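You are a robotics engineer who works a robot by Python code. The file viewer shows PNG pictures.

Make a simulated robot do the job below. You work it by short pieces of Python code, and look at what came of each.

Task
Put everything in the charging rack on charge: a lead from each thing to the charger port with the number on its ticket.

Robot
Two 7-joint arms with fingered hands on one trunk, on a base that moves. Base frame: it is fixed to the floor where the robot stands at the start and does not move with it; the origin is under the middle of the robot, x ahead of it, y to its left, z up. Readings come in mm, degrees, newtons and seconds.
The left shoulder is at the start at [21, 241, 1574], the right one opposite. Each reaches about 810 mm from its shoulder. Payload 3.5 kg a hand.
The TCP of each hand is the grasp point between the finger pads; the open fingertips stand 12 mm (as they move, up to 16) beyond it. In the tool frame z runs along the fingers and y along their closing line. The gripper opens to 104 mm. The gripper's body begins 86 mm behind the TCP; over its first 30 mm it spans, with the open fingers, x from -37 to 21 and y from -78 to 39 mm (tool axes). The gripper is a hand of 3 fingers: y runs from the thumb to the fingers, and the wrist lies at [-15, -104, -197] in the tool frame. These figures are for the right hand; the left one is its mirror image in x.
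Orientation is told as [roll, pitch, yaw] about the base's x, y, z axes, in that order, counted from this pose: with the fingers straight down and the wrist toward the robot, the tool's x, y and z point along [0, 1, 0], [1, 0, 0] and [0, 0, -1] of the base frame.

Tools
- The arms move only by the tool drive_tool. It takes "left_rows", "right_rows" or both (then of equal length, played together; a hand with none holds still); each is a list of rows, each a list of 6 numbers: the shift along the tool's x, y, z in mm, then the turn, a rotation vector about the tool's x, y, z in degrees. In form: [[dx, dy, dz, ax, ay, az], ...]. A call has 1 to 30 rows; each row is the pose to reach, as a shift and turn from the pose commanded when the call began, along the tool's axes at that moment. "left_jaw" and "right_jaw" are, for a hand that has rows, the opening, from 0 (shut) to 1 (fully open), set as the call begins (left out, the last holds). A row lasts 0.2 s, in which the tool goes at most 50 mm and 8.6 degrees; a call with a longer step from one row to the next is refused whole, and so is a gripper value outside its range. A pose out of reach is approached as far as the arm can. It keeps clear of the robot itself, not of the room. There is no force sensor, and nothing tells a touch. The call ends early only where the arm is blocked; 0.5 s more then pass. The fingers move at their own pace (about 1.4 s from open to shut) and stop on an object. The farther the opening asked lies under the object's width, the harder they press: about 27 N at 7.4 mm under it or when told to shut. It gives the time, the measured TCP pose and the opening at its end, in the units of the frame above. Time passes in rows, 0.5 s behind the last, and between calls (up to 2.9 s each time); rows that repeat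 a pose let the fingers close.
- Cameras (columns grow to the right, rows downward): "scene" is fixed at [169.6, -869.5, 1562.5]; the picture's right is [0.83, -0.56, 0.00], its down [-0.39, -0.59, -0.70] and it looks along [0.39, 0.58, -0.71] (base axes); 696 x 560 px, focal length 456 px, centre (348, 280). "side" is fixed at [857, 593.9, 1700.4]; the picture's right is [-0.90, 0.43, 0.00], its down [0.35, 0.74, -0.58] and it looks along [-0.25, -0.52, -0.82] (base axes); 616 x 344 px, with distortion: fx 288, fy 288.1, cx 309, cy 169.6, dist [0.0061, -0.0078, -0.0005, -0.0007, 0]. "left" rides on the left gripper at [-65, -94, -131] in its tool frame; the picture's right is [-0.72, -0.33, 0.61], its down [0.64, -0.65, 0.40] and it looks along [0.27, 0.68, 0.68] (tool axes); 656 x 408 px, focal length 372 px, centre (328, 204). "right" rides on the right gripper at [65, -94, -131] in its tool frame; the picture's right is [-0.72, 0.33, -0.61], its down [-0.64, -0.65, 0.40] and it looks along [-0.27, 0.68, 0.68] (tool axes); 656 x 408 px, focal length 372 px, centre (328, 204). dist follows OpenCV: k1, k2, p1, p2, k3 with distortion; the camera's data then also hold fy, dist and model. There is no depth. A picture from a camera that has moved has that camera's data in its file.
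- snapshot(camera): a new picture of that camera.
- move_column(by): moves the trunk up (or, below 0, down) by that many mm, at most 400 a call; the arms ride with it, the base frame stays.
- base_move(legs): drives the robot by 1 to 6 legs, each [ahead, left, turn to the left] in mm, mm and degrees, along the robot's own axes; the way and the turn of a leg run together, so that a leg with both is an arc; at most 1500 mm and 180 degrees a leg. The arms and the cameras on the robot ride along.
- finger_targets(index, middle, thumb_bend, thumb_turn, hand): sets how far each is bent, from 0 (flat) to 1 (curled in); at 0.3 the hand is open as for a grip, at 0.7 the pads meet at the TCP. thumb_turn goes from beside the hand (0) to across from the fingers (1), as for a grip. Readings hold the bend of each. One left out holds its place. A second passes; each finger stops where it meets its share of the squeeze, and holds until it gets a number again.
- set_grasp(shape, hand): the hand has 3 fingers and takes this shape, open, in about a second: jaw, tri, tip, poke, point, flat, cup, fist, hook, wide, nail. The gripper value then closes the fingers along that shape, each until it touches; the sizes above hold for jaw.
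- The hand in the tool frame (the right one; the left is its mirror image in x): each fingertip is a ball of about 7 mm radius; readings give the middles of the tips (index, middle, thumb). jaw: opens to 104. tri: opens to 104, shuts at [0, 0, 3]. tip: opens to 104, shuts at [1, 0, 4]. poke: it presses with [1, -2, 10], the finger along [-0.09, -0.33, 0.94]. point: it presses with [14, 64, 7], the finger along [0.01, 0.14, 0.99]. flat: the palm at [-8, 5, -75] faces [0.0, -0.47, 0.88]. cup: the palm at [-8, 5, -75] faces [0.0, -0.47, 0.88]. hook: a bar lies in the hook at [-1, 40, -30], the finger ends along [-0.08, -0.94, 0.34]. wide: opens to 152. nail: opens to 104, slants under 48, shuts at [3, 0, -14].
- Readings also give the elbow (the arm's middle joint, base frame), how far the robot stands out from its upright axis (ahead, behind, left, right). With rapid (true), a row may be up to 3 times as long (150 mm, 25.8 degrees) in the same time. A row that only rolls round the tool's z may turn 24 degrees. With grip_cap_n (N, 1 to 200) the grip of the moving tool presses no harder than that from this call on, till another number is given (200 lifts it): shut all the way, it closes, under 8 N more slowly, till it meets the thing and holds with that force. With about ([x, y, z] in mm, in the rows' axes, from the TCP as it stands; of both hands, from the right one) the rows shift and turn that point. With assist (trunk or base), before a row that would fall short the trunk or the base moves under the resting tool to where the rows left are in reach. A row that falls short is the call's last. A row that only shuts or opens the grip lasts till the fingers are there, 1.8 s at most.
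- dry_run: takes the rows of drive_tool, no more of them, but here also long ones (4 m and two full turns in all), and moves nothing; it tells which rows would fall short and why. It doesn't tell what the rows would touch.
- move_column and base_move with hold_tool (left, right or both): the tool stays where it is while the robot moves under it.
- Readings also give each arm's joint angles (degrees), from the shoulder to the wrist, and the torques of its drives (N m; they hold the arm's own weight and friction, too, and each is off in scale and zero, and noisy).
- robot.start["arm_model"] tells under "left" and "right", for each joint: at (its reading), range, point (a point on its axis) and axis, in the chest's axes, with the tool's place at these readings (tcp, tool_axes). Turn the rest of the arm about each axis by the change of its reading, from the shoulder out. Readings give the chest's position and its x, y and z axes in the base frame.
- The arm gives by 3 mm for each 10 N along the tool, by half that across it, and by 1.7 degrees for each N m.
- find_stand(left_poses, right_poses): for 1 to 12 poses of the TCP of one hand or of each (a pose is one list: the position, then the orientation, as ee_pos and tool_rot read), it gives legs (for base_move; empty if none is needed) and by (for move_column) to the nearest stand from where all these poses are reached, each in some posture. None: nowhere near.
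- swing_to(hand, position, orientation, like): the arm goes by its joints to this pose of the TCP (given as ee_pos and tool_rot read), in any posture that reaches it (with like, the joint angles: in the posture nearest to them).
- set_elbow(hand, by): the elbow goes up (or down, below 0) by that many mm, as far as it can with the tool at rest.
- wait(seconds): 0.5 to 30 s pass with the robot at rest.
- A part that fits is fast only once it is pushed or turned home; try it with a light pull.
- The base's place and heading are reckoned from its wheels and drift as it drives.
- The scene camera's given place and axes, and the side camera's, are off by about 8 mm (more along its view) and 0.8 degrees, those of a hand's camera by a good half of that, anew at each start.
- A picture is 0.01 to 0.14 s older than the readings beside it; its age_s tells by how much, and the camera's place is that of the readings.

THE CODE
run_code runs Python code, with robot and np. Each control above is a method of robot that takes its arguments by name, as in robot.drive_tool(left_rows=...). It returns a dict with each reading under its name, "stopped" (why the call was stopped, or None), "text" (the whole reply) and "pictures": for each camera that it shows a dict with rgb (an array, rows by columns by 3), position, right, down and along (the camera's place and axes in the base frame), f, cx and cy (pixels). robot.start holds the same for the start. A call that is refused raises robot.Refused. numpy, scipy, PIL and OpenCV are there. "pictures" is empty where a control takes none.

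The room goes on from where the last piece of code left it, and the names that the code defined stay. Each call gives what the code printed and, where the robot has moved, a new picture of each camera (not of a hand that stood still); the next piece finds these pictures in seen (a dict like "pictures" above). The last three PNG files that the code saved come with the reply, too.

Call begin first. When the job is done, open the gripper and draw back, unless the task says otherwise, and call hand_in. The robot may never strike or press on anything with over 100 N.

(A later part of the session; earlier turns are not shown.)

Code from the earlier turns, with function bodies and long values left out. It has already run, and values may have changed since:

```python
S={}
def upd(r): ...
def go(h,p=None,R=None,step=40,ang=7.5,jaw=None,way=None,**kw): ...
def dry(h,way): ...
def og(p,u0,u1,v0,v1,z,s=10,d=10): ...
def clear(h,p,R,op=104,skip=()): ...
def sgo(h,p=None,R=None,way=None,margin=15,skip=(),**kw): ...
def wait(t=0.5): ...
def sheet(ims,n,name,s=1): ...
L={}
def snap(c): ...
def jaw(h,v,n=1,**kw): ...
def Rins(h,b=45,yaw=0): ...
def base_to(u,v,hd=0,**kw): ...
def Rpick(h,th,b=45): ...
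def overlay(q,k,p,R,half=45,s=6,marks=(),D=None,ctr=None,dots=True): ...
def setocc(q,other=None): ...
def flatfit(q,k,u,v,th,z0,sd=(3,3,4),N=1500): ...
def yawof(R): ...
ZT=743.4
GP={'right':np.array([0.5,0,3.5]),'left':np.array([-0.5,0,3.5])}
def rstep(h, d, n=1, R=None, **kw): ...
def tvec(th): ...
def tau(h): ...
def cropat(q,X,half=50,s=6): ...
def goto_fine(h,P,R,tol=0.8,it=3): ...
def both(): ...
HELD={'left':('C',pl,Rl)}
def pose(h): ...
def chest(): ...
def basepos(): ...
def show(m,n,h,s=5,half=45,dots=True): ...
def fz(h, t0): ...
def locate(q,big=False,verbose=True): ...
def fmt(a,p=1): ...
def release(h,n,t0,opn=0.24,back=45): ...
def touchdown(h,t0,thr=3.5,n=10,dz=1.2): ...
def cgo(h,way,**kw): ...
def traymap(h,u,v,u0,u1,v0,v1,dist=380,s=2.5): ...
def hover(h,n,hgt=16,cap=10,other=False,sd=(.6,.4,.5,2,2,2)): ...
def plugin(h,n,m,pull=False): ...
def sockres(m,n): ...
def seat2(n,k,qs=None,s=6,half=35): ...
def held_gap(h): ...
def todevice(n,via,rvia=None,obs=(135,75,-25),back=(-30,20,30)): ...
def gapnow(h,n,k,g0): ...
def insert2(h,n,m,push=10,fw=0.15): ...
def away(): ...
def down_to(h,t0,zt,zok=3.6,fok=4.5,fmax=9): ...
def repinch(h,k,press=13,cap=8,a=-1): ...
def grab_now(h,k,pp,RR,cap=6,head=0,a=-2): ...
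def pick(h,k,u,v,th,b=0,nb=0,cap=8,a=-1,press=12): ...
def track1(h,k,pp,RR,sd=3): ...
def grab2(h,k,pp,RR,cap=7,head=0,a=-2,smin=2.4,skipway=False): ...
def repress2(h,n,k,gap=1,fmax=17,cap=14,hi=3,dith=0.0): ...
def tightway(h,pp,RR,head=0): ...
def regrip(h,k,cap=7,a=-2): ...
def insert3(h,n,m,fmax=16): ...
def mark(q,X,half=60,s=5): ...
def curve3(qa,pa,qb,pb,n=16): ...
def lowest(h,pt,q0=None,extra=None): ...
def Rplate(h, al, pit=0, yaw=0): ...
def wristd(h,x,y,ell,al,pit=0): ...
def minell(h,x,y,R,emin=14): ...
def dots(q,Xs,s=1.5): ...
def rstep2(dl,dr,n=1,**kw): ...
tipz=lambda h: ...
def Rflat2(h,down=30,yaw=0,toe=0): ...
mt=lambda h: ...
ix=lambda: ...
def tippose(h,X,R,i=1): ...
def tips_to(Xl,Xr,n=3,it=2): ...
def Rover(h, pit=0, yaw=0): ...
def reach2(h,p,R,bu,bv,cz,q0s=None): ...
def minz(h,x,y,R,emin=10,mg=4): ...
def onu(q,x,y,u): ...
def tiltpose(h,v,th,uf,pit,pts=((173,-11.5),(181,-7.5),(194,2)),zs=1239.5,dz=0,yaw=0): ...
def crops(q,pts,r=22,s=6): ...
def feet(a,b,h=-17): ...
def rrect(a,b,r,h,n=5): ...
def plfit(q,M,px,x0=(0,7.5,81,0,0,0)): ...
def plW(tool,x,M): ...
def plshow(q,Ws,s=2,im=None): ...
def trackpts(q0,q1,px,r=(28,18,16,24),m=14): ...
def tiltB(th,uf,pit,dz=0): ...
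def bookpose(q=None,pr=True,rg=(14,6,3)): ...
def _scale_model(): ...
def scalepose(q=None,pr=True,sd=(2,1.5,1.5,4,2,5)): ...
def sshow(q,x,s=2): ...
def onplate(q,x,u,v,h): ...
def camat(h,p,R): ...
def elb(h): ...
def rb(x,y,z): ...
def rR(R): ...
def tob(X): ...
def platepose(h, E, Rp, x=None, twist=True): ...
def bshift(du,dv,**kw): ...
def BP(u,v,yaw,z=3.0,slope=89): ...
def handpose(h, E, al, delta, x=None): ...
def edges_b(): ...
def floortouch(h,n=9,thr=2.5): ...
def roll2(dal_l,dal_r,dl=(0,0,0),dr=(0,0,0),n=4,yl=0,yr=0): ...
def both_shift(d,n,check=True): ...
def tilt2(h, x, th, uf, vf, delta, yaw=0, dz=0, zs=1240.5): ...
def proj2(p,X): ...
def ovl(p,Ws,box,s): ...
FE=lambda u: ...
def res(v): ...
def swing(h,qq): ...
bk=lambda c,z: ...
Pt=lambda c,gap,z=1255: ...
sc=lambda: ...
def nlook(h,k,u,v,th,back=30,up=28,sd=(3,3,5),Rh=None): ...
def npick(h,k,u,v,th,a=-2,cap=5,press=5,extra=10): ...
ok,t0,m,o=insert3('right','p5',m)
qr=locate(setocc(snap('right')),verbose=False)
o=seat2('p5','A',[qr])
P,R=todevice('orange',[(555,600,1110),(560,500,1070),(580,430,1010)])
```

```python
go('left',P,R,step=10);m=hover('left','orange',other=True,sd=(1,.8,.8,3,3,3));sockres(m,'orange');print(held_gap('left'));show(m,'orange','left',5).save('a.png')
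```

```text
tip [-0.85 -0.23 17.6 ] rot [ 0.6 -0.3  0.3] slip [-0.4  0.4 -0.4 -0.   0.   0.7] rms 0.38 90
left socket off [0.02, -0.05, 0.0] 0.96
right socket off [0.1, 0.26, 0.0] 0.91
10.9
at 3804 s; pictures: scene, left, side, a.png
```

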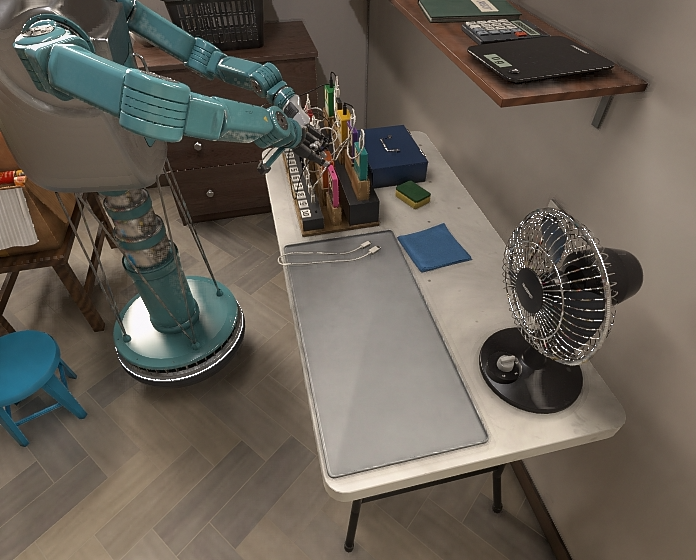

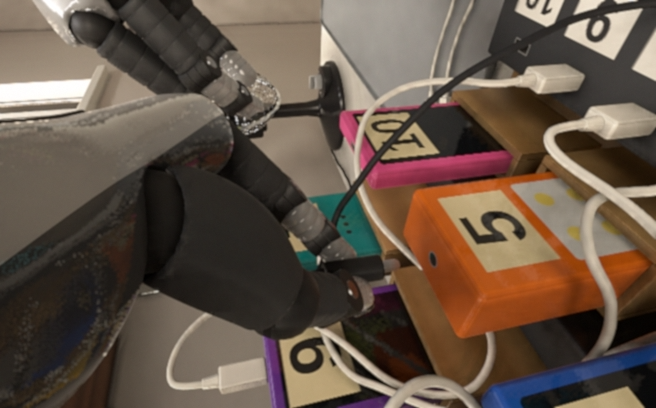

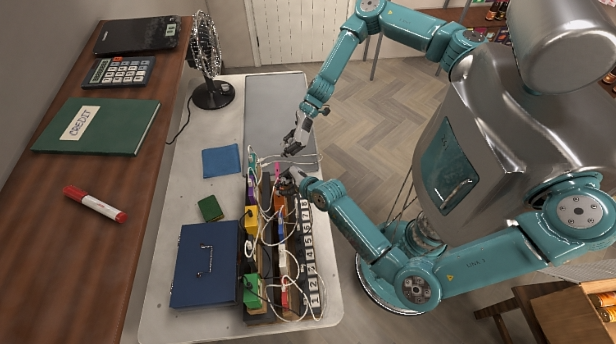

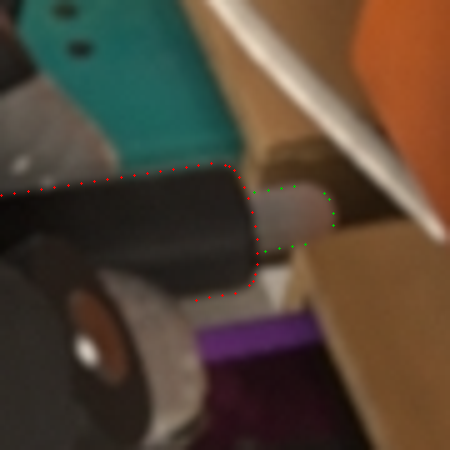

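```python
ok,t0,m,o=plugin('left','orange',m);print(ok)
if ok: o+=seat2('orange','R')
sheet([x.resize((400,400)) for x in o],4,'a.png')
```

```text
aim [0.9 0.6 4.8] [0.5 -0.5 2.8] [-0.7 -0.2 1.6] [-0.4 0.8 2.2] [0.4 -0.5 2.5] [0.4 -0.4 2.5] [-0.6 1.2 1.5] lm 2
[-1.0 0.3 0.8] f0 s[-1 0] | [0.2 -0.2 -0.3] f1 s[-2 0] | [0.2 -0.3 -1.5] f2 s[-3 1] | [0.2 -0.6 -2.9] f3 s[-7 1] | [-0.2 -1.0 -3.6] f4 s[-10 2] | [-0.2 -0.4 -4.6] f5 s[-11 2] | [0.3 -0.3 -5.5] f6 s[-2 1] | [-0.1 -0.0 -6.0] f8 s[-3 1] | [-1.1 0.1 -6.6] f9 s[-4 1] | [-0.7 -0.2 -9.3] f7 s[-3 1] | [-0.7 -0.2 -9.9] f7 s[-3 1] | [-0.8 0.2 -10.4] f9 s[-4 1] | [-0.4 -0.1 -11.1] f10 s[-4 1] | [-0.2 -0.1 -12.1] f11 s[-6 1] | [-0.2 0.0 -12.6] f12 s[-7 1] | [3.1 -0.7 -16.7] f10 s[-12 -3]
seat orange gap -0.09 0.37 87
True
seat orange base [0.42, 0.08, -0.11] rot [ 2.4 -0.1 -0. ] 0.37 168 [6, 7]
at 3822 s; pictures: scene, left, side, a.png
```

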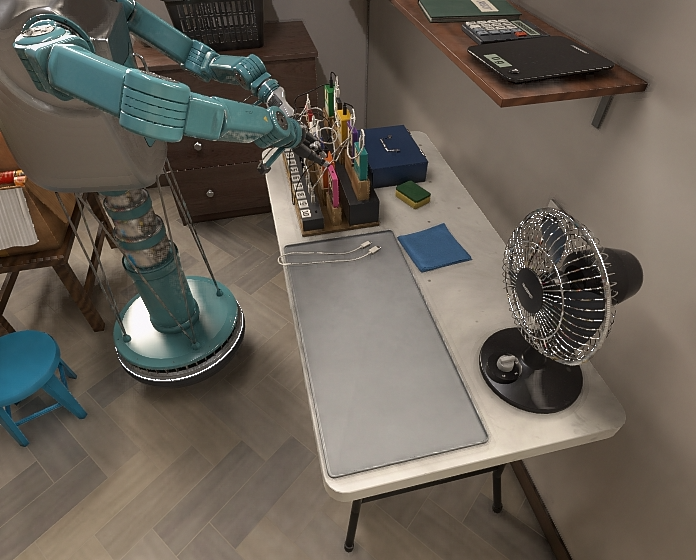

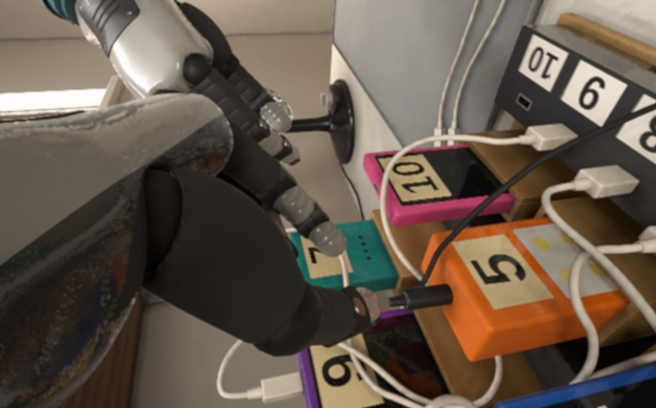

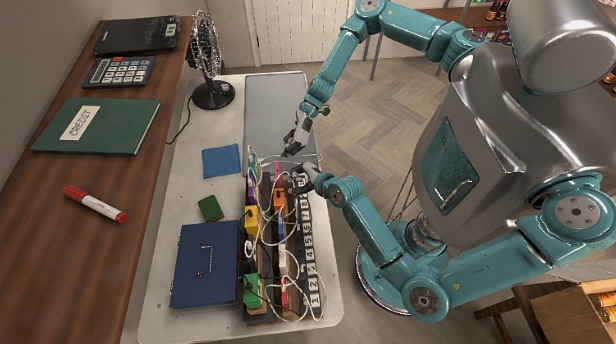

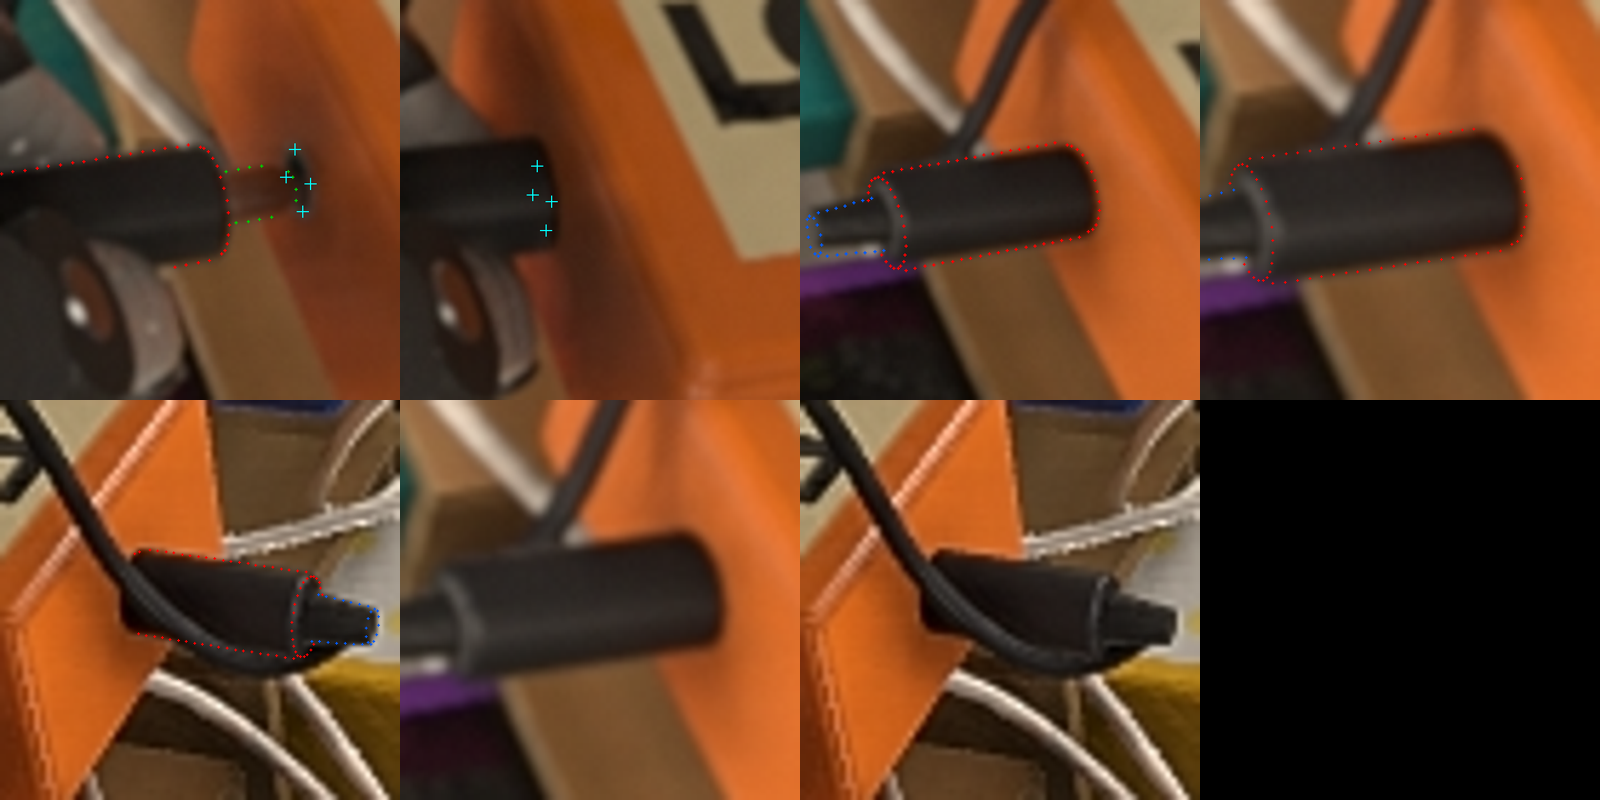

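```python
jaw('left',0.3,grip_cap_n=200);jaw('right',0.3,grip_cap_n=200)
away();ql,qr=both();sheet([ql,qr],2,'b.png')
cgo('left',[([basepos()[0][0]+420,basepos()[0][1]+280,1200],Rins('left'))],step=35)
base_to(70,100);base_to(150,100);print(basepos(),chest()[0])
q,im=traymap('right',640,100,440,800,-40,260);im.save('a.png')
```

```text
go err left 3.4 0.3
(array([145.1, 102.1]), -0.2835838262435786) [ 177.5   98.6 1257.8]
at 3835 s; pictures: scene, right, left, side, b.png, a.png
```

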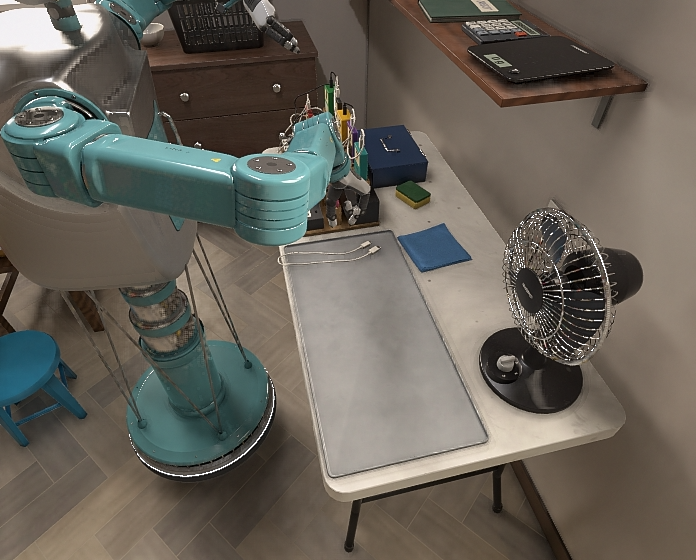

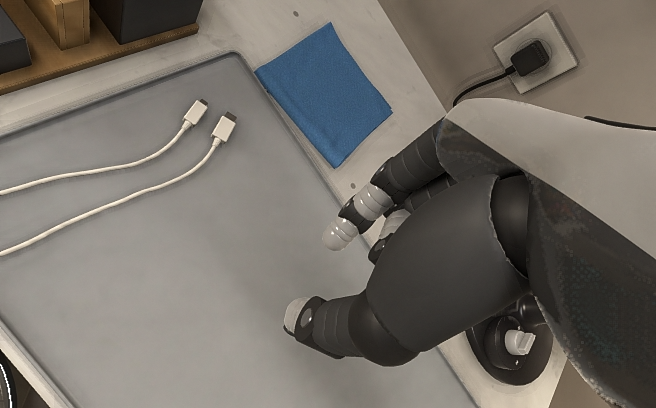

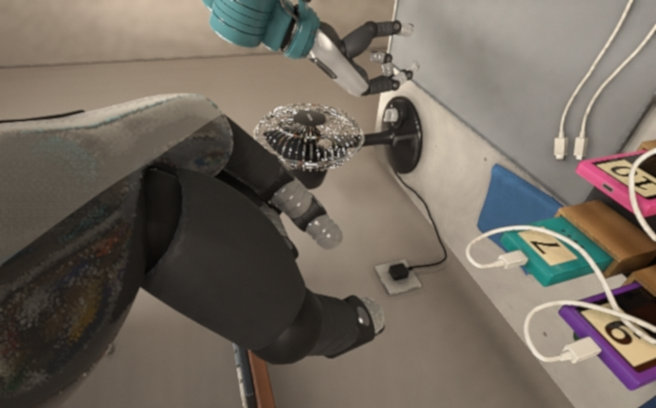

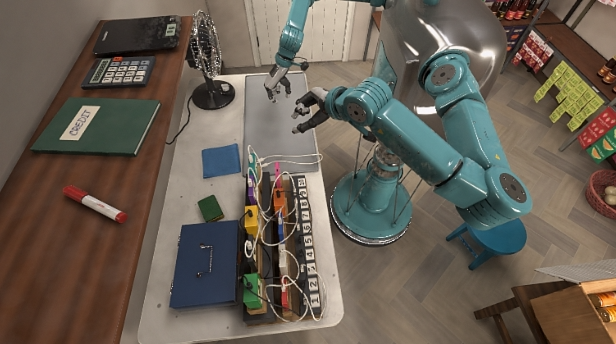

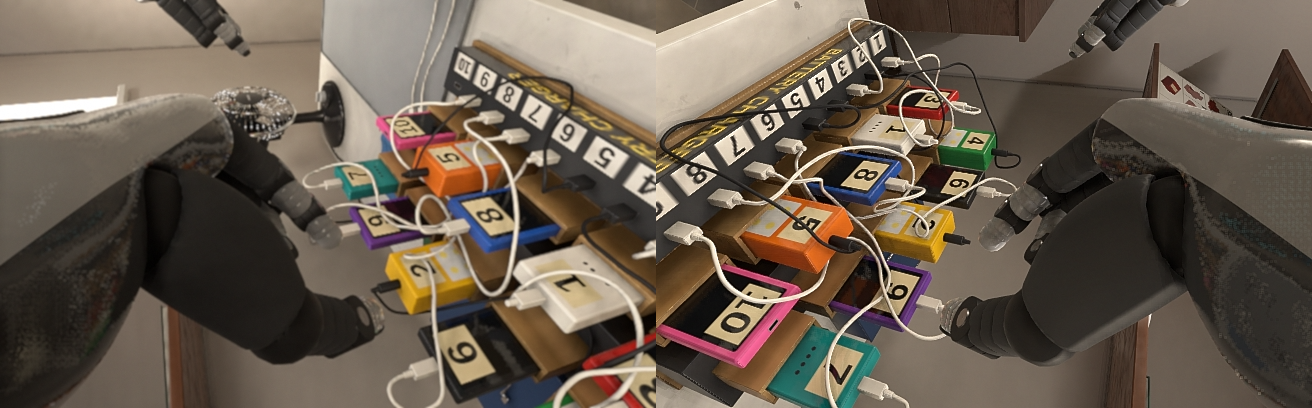

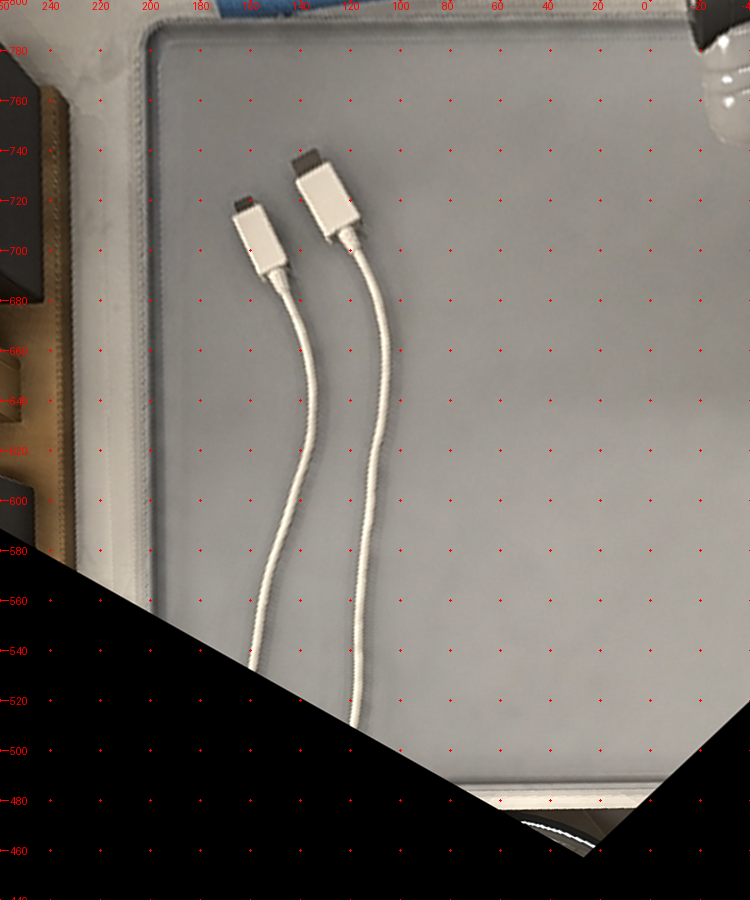

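```python
h='right';R=Rpick(h,117,0);P=np.array([720,129,ZT+16])-R@GP[h]
print(dry(h,[(P+[15,-30,80],R),(P,R),(P+[0,-110,0],Rpick(h,145,0))])[:200])
jaw(h,0.02,n=3);cgo(h,[(P+[15,-45,110],R),(P+[12,-28,35],R)],step=30,skip=('table',));wait(.5);q=setocc(snap(h))
p,Rp,s_,inf=flatfit(q,'A',720,129,27,ZT,(4,4,5),N=3000);print(p,yawof(Rp),s_,inf['rms']);overlay(q,'A',p,Rp,60,4).save('a.png');print(elb(h))
```

```text
every row is in reach
right fingertips at the last pose, as now bent (base frame): [[639.0, -321.0, 758.0], [619.0, -341.0, 810.0], [597.0, -342.0, 759.0]]
go err right 3.7 0.3
[719.  129.5 747.9] 29.417367775242557 4.481890721336223 0.32
[ 469.5 -130.2 1128.7]
at 3840 s; pictures: scene, right, side, a.png
```

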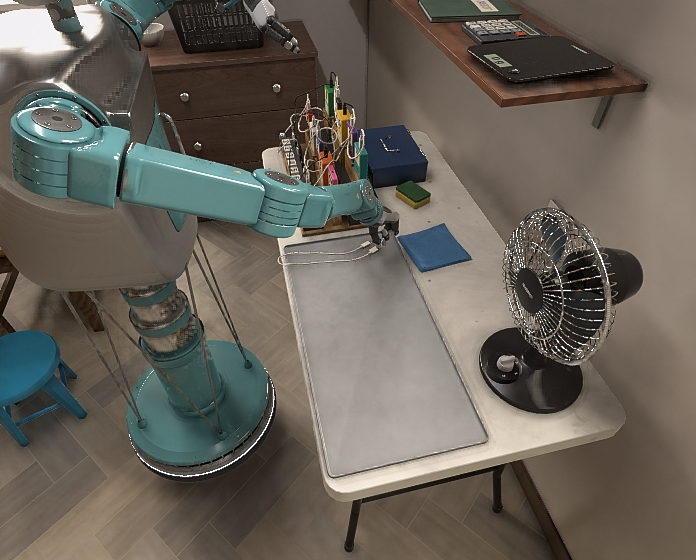

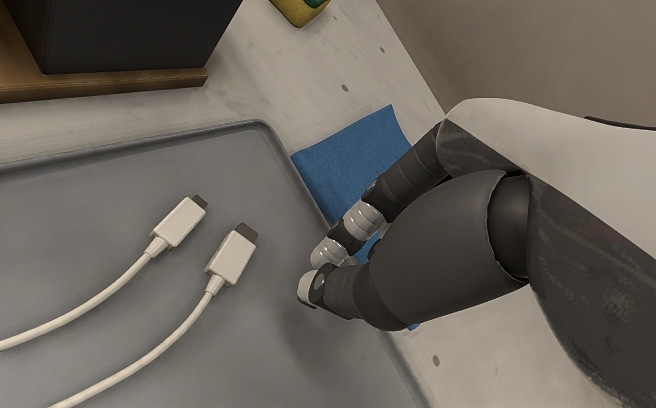

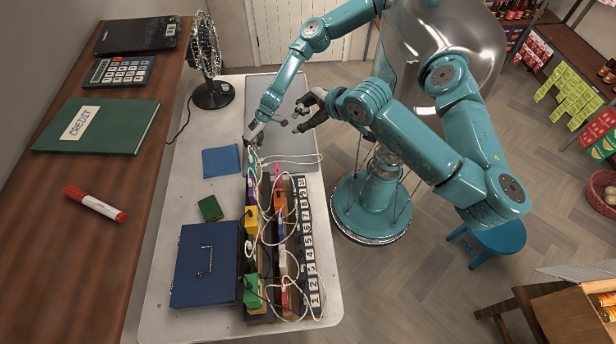

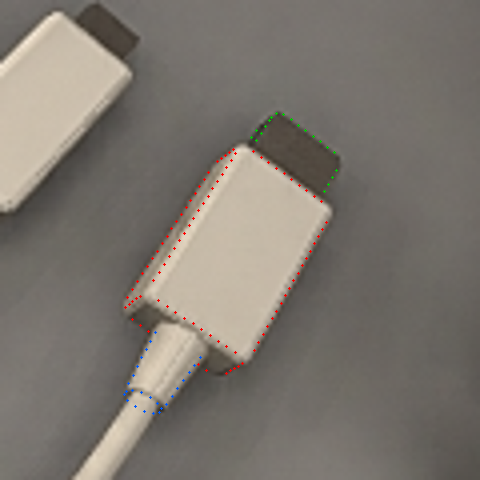

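```python
th=yawof(Rp);R=Rpick(h,th+90,0);P=np.array([p[0],p[1],ZT+16])-R@GP[h]
sgo(h,P+[0,0,25],R,margin=8,skip=('table',),step=20);goto_fine(h,P+[0,0,8],R,it=2);rstep(h,P+[0,0,3]-pose(h)[0],2);t0=tau(h)
f=touchdown(h,t0,3.0,8,1.2);print('press',fmt(pose(h)[0]-P),round(f,1));o=[cropat(snap(h),P,70,3)]
for i in range(1,3):
    rstep(h,[-10,-50,0],10,Rpick(h,th+90+14*i,0));print('f',round(fz(h,t0),1),pose(h)[0]);o.append(cropat(snap(h),pose(h)[0],70,3))
rstep(h,[0,0,35],3);wait(.5);o.append(cropat(snap(h),pose(h)[0]-[0,0,40],70,3));sheet(o,4,'a.png')
```

```text
press [-0.2 0.0 3.2] 6.8
f -0.8 [708.8  78.4 763.3]
f -1.0 [699.5  29.1 762.3]
at 3851 s; pictures: scene, right, side, a.png
```

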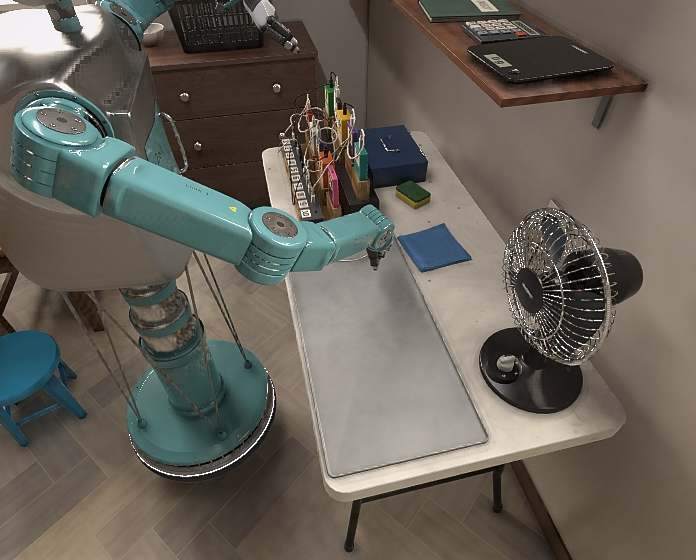

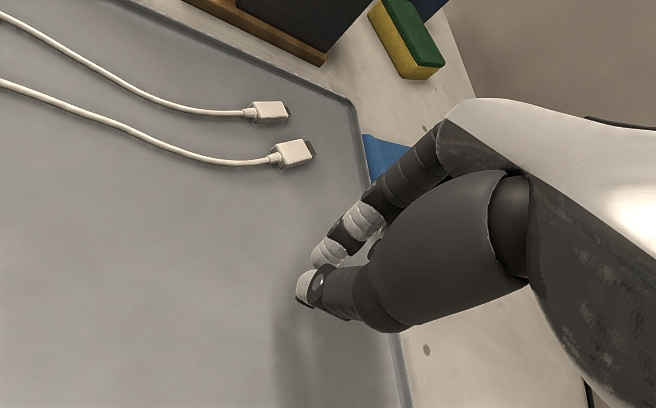

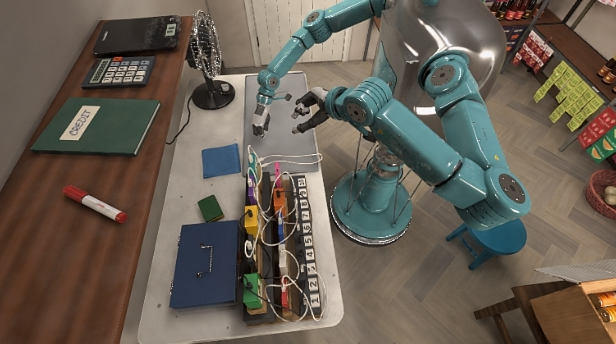

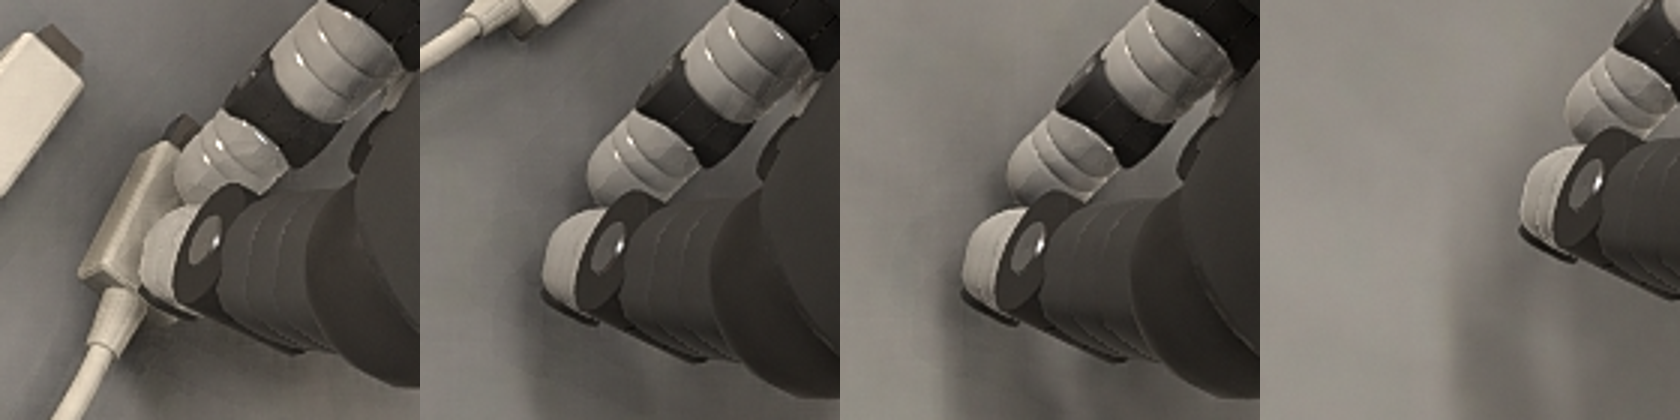

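```python
R=Rpick(h,119,0);jaw(h,45/104,n=3);P=np.array([719,129,ZT+16])-R@GP[h]
cgo(h,[(P+[20,-20,40],R)],step=30,skip=('table',));wait(.5);q=setocc(snap(h))
p,Rp,s_,inf=flatfit(q,'A',719,127,29,ZT,(5,6,8),N=4000);print(p,yawof(Rp),s_,inf['rms'])
pc,Rc,s_,inf=flatfit(q,'C',705,156,27,ZT,(4,4,6),N=3000);print(pc,yawof(Rc),s_,inf['rms'],Rp.T@(pc-p),S['right_fingertips'])
sheet([overlay(q,'A',p,Rp,60,4),overlay(q,'C',pc,Rc,60,4)],2,'a.png')
```

```text
[719.3 126.2 747.9] 29.23498905569862 4.512561097531567 0.28
[702.6 155.5 747.9] 24.269737798686993 4.966004885000972 0.7 [-0.3 33.7  0. ] [[1.1, 30.3, 4.9], [-9.5, -4.1, -46.8], [-0.2, -30.4, 3.0]]
at 3854 s; pictures: scene, right, side, a.png
```

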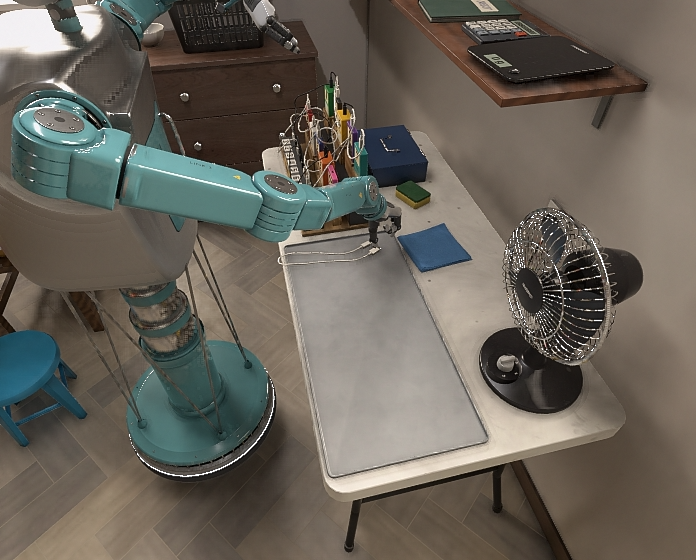

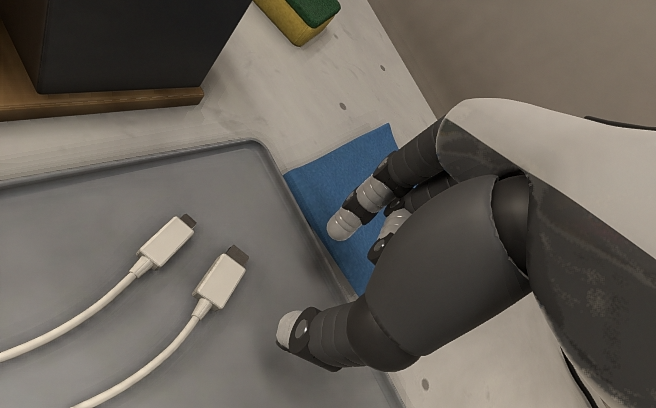

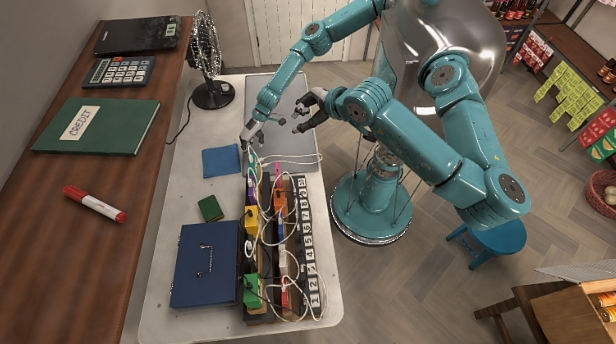

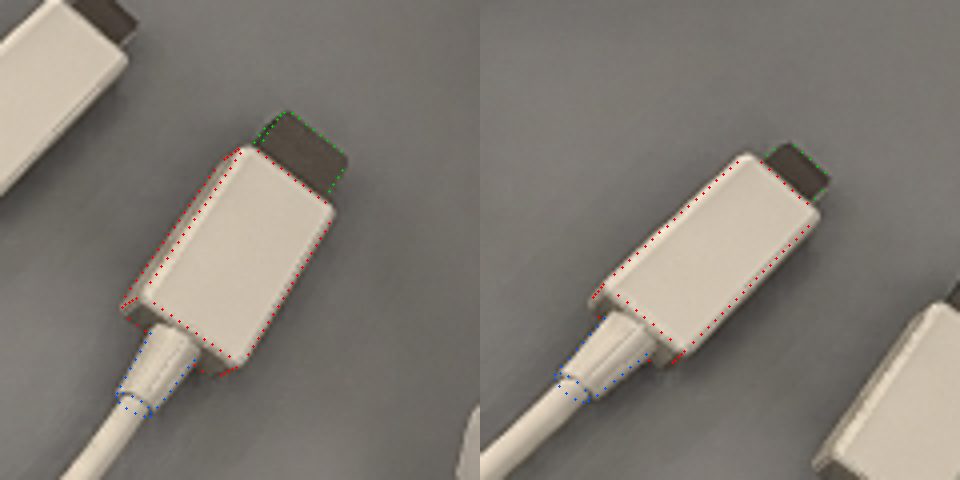

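```python
th=yawof(Rp);R=Rpick(h,th+90,0);tt=np.array(S['right_fingertips'][2])
T=np.array([p[0],p[1],ZT+10.5])-7*tvec(th)+17.3*tvec(th+90);P=T-R@tt
print(clear(h,P,R,45,('table',)))
sgo(h,P+[0,0,22],R,margin=8,skip=('table',),step=20);goto_fine(h,P+[0,0,12],R,it=2);t0=tau(h);rstep(h,P+[0,0,2]-pose(h)[0],3);goto_fine(h,P,R,it=1);print(fmt(pose(h)[0]-P),round(fz(h,t0),1))
o=[cropat(snap(h),T,70,3)]
for i in range(3):
    d=np.array([3,-10,0]);rstep(h,d,3);T=T+d;print(fmt(pose(h)[0]+R@tt-T),round(fz(h,t0),1));o.append(cropat(snap(h),T,70,3))
sheet(o,4,'a.png')
```

```text
(49.5, 'back')
[-1.5 -0.2 11.5] 0.4
[-2.3 -1.8 12.3] 0.6
[-1.0 0.1 12.0] -0.8
[-2.2 -1.1 12.4] -0.3
at 3860 s; pictures: scene, right, side, a.png
```

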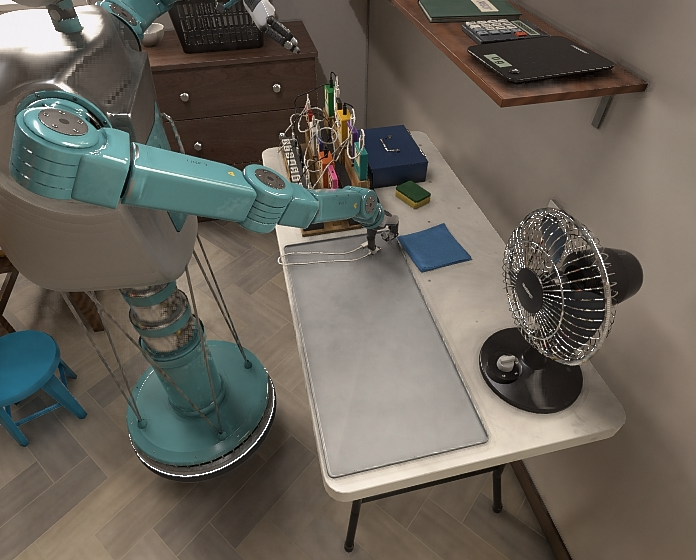

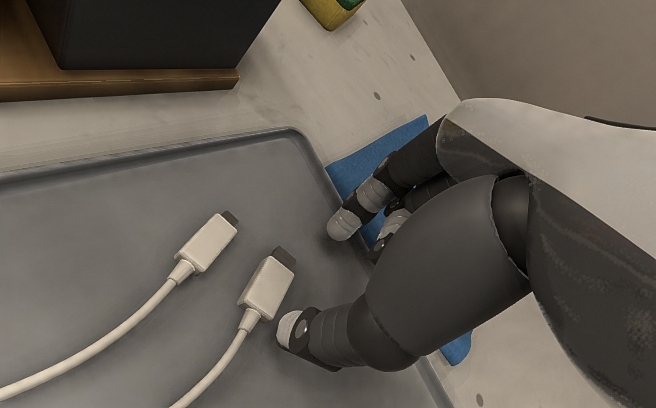

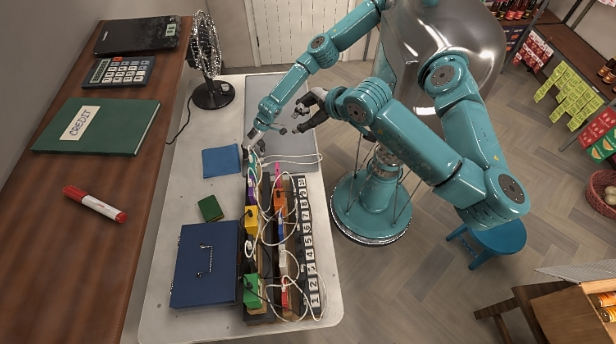

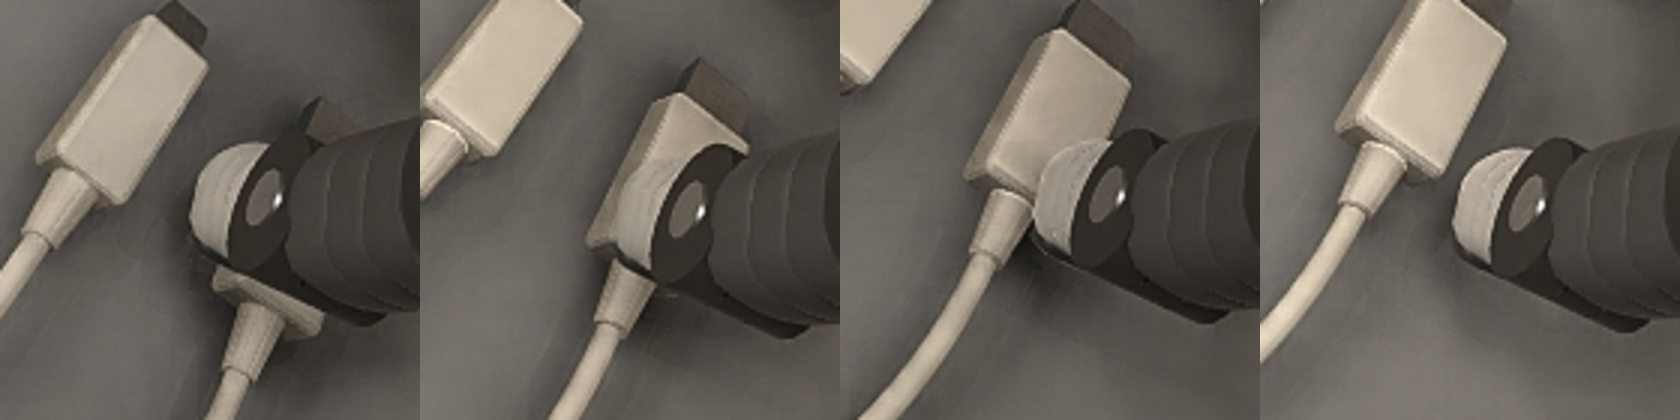

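```python
T=np.array([p[0],p[1],ZT+10.5])-7*tvec(th)+17.3*tvec(th+90);P=T-R@tt
print(dry(h,[(P,R)])[:250])
rstep(h,[0,0,75],3);cgo('left',[(pose('left')[0]+[0,0,30],Rins('left'))]);upd(robot.move_column(by=-60));print(chest()[0],pose(h)[0]);print(dry(h,[(P+[0,0,20],R),(P-[0,0,8],R)])[:250])
```

```text
right hand would fall short: row 1 (row 1: the arm is stretched; short by 19.0 mm and 0.0 degrees; the last pose is in reach with the trunk moved by -100.0 mm; with assist the robot looks for a place from which the rows are in reach)
right fingertips
[ 194.5   98.1 1198.7] [739.4 120.4 787.1]
every row is in reach
right fingertips at the last pose, as now bent (base frame): [[723.0, -219.0, 742.0], [689.0, -227.0, 793.0], [663.0, -218.0, 743.0]]
at 3863 s; pictures: scene, right, left, side
```

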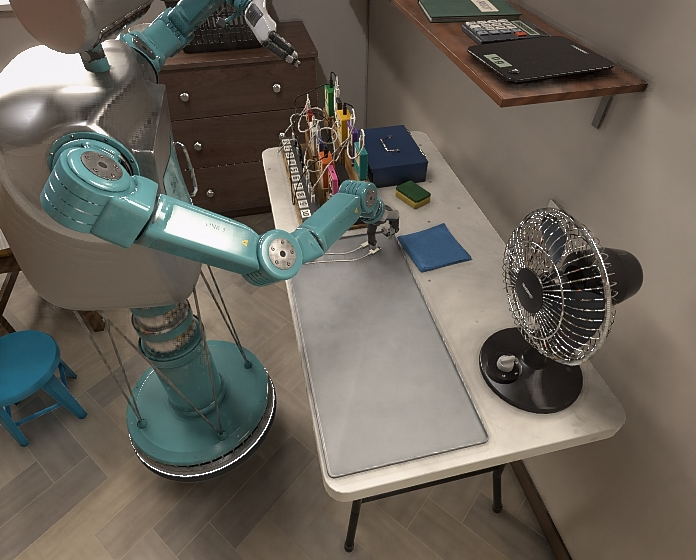

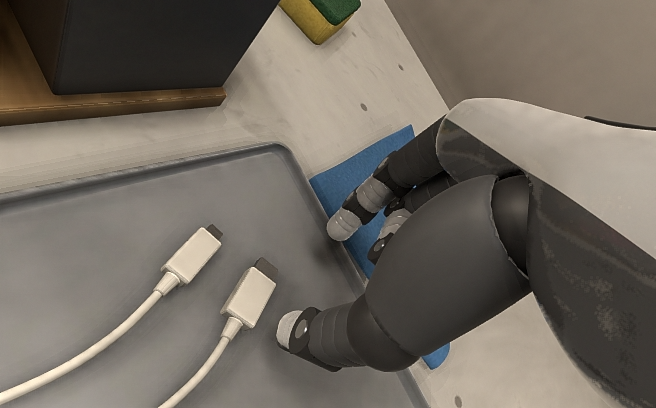

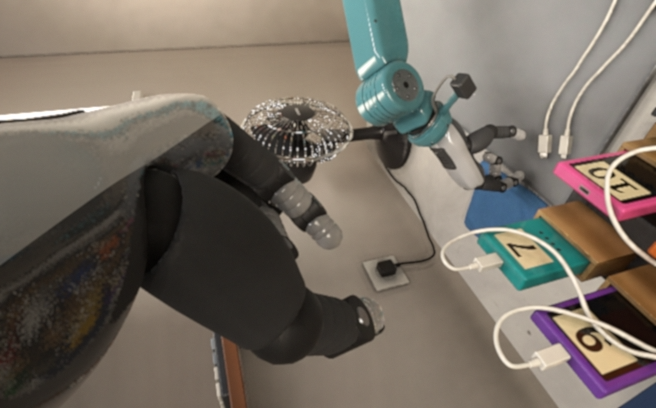

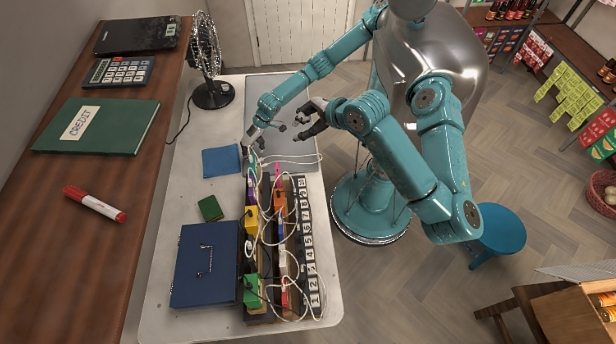

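```python
wait(.5);q=setocc(snap(h));p,Rp,s_,inf=flatfit(q,'A',719,126,29,ZT,(3,3,4),N=3000);print(p,yawof(Rp),s_,inf['rms'])
th=yawof(Rp);R=Rpick(h,th+90,0);tt=np.array(S['right_fingertips'][2])
T=np.array([p[0],p[1],ZT+11.5])-7*tvec(th)+17.3*tvec(th+90);P=T-R@tt
sgo(h,P+[0,0,22],R,margin=8,skip=('table',),step=20);goto_fine(h,P+[0,0,12],R,it=2);t0=tau(h);rstep(h,P+[0,0,2]-pose(h)[0],3);goto_fine(h,P,R,it=1);print(fmt(pose(h)[0]-P),round(fz(h,t0),1))
o=[cropat(snap(h),T,70,3)]
for i in range(3):
    d=np.array([3,-10,0]);rstep(h,d,3);T=T+d;print(fmt(pose(h)[0]+R@tt-T),round(fz(h,t0),1));o.append(cropat(snap(h),T,70,3))
sheet(o,4,'a.png')
```

```text
[722.  126.8 747.9] 29.322675645118586 4.001934249717529 0.23
[-0.5 -0.5 -1.4] 0.2
[-1.1 0.5 -0.1] -0.1
[-0.1 -0.3 -0.8] 0.0
[0.1 -1.6 -1.1] 0.3
at 3871 s; pictures: scene, right, side, a.png
```

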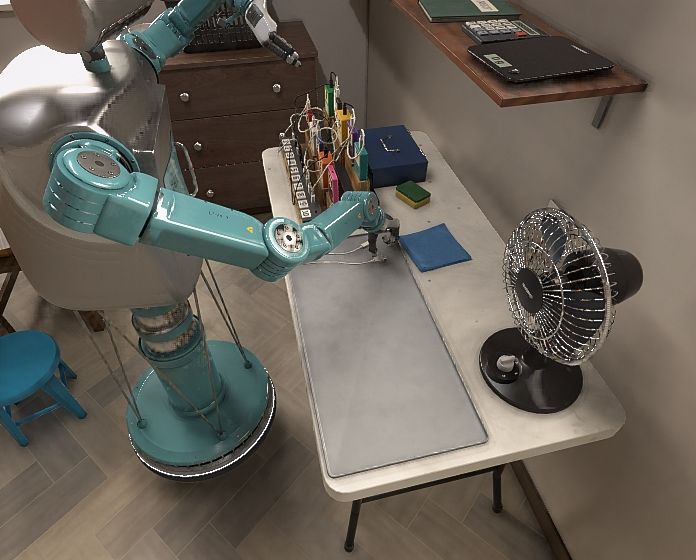

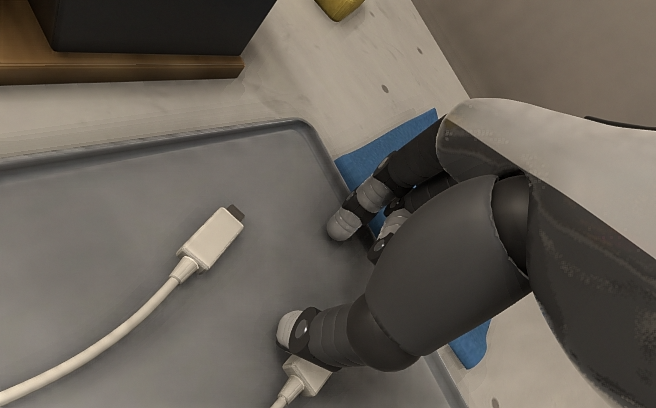

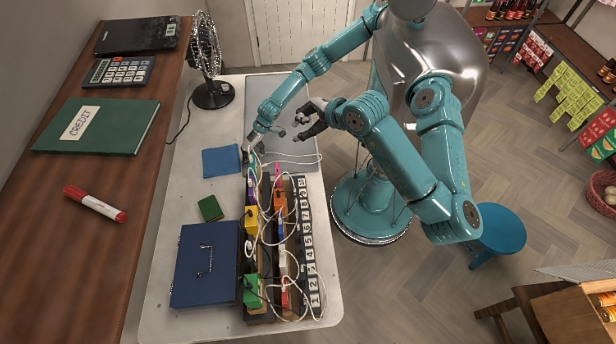

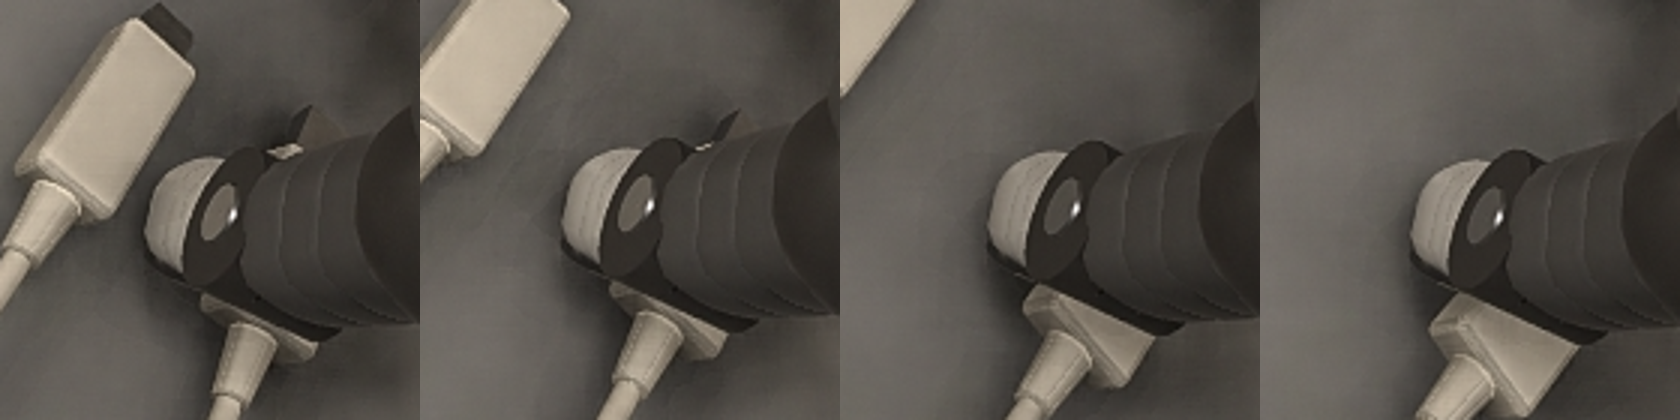

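```python
rstep(h,[-9,-25,0],6);o=[cropat(snap(h),pose(h)[0]+R@tt,70,3)];rstep(h,[0,3,30],3)
sgo(h,[735,40,800],Rpick(h,105,0),margin=8,skip=('table',),step=25);wait(.5);q=setocc(snap(h))
og(q,640,790,20,180,751,4,20).save('a.png')
```

```text
at 3875 s; pictures: scene, right, side, a.png
```

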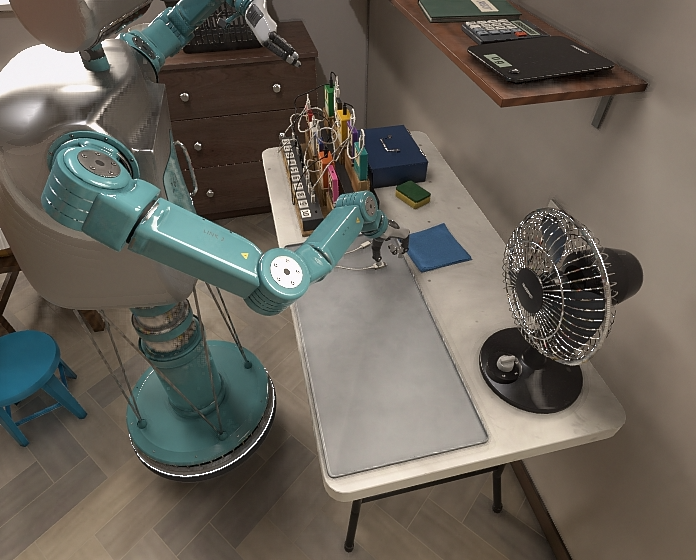

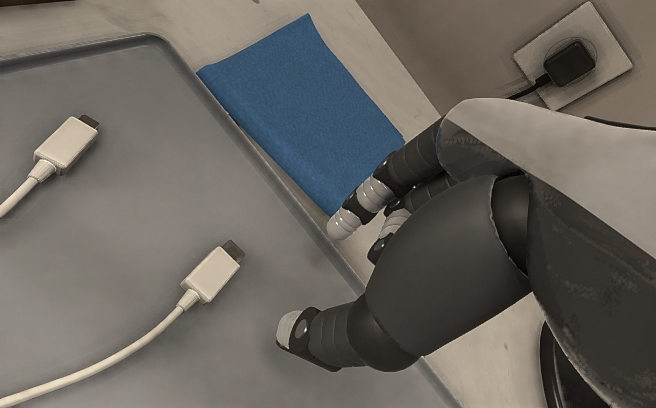

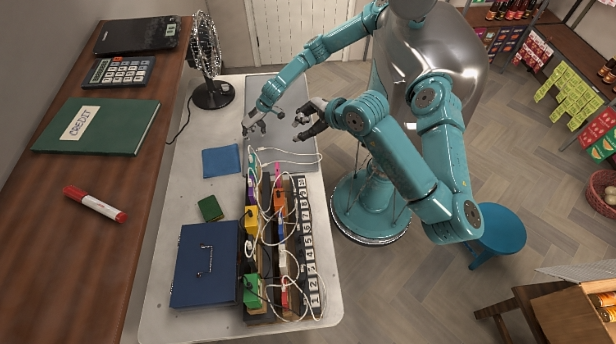

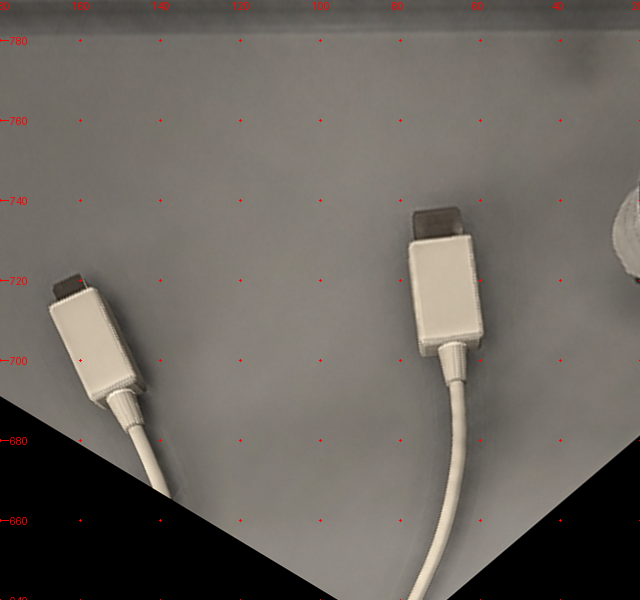

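```python
R=Rpick(h,6,0);Pg=np.array([715,69,733.])
print(dry(h,[(Pg+[-30,-10,70],Rpick(h,50,0)),(Pg+[-20,0,40],R),(Pg,R)])[:500]);print(clear(h,Pg,R,26,('table',)))
```

```text
right hand would fall short: row 2, 3 (row 2: joint 2 at its end (1 is at the shoulder); short by 5.0 mm and 7.0 degrees; the last pose is in reach with the trunk moved by -150.0 mm; with assist the robot looks for a place from which the rows are in reach)
right fingertips at the last pose, as now bent (base frame): [[626.0, -312.0, 729.0], [630.0, -278.0, 780.0], [649.0, -257.0, 730.0]]
(32.1, 'front')
at 3875 s; pictures: scene, side
```

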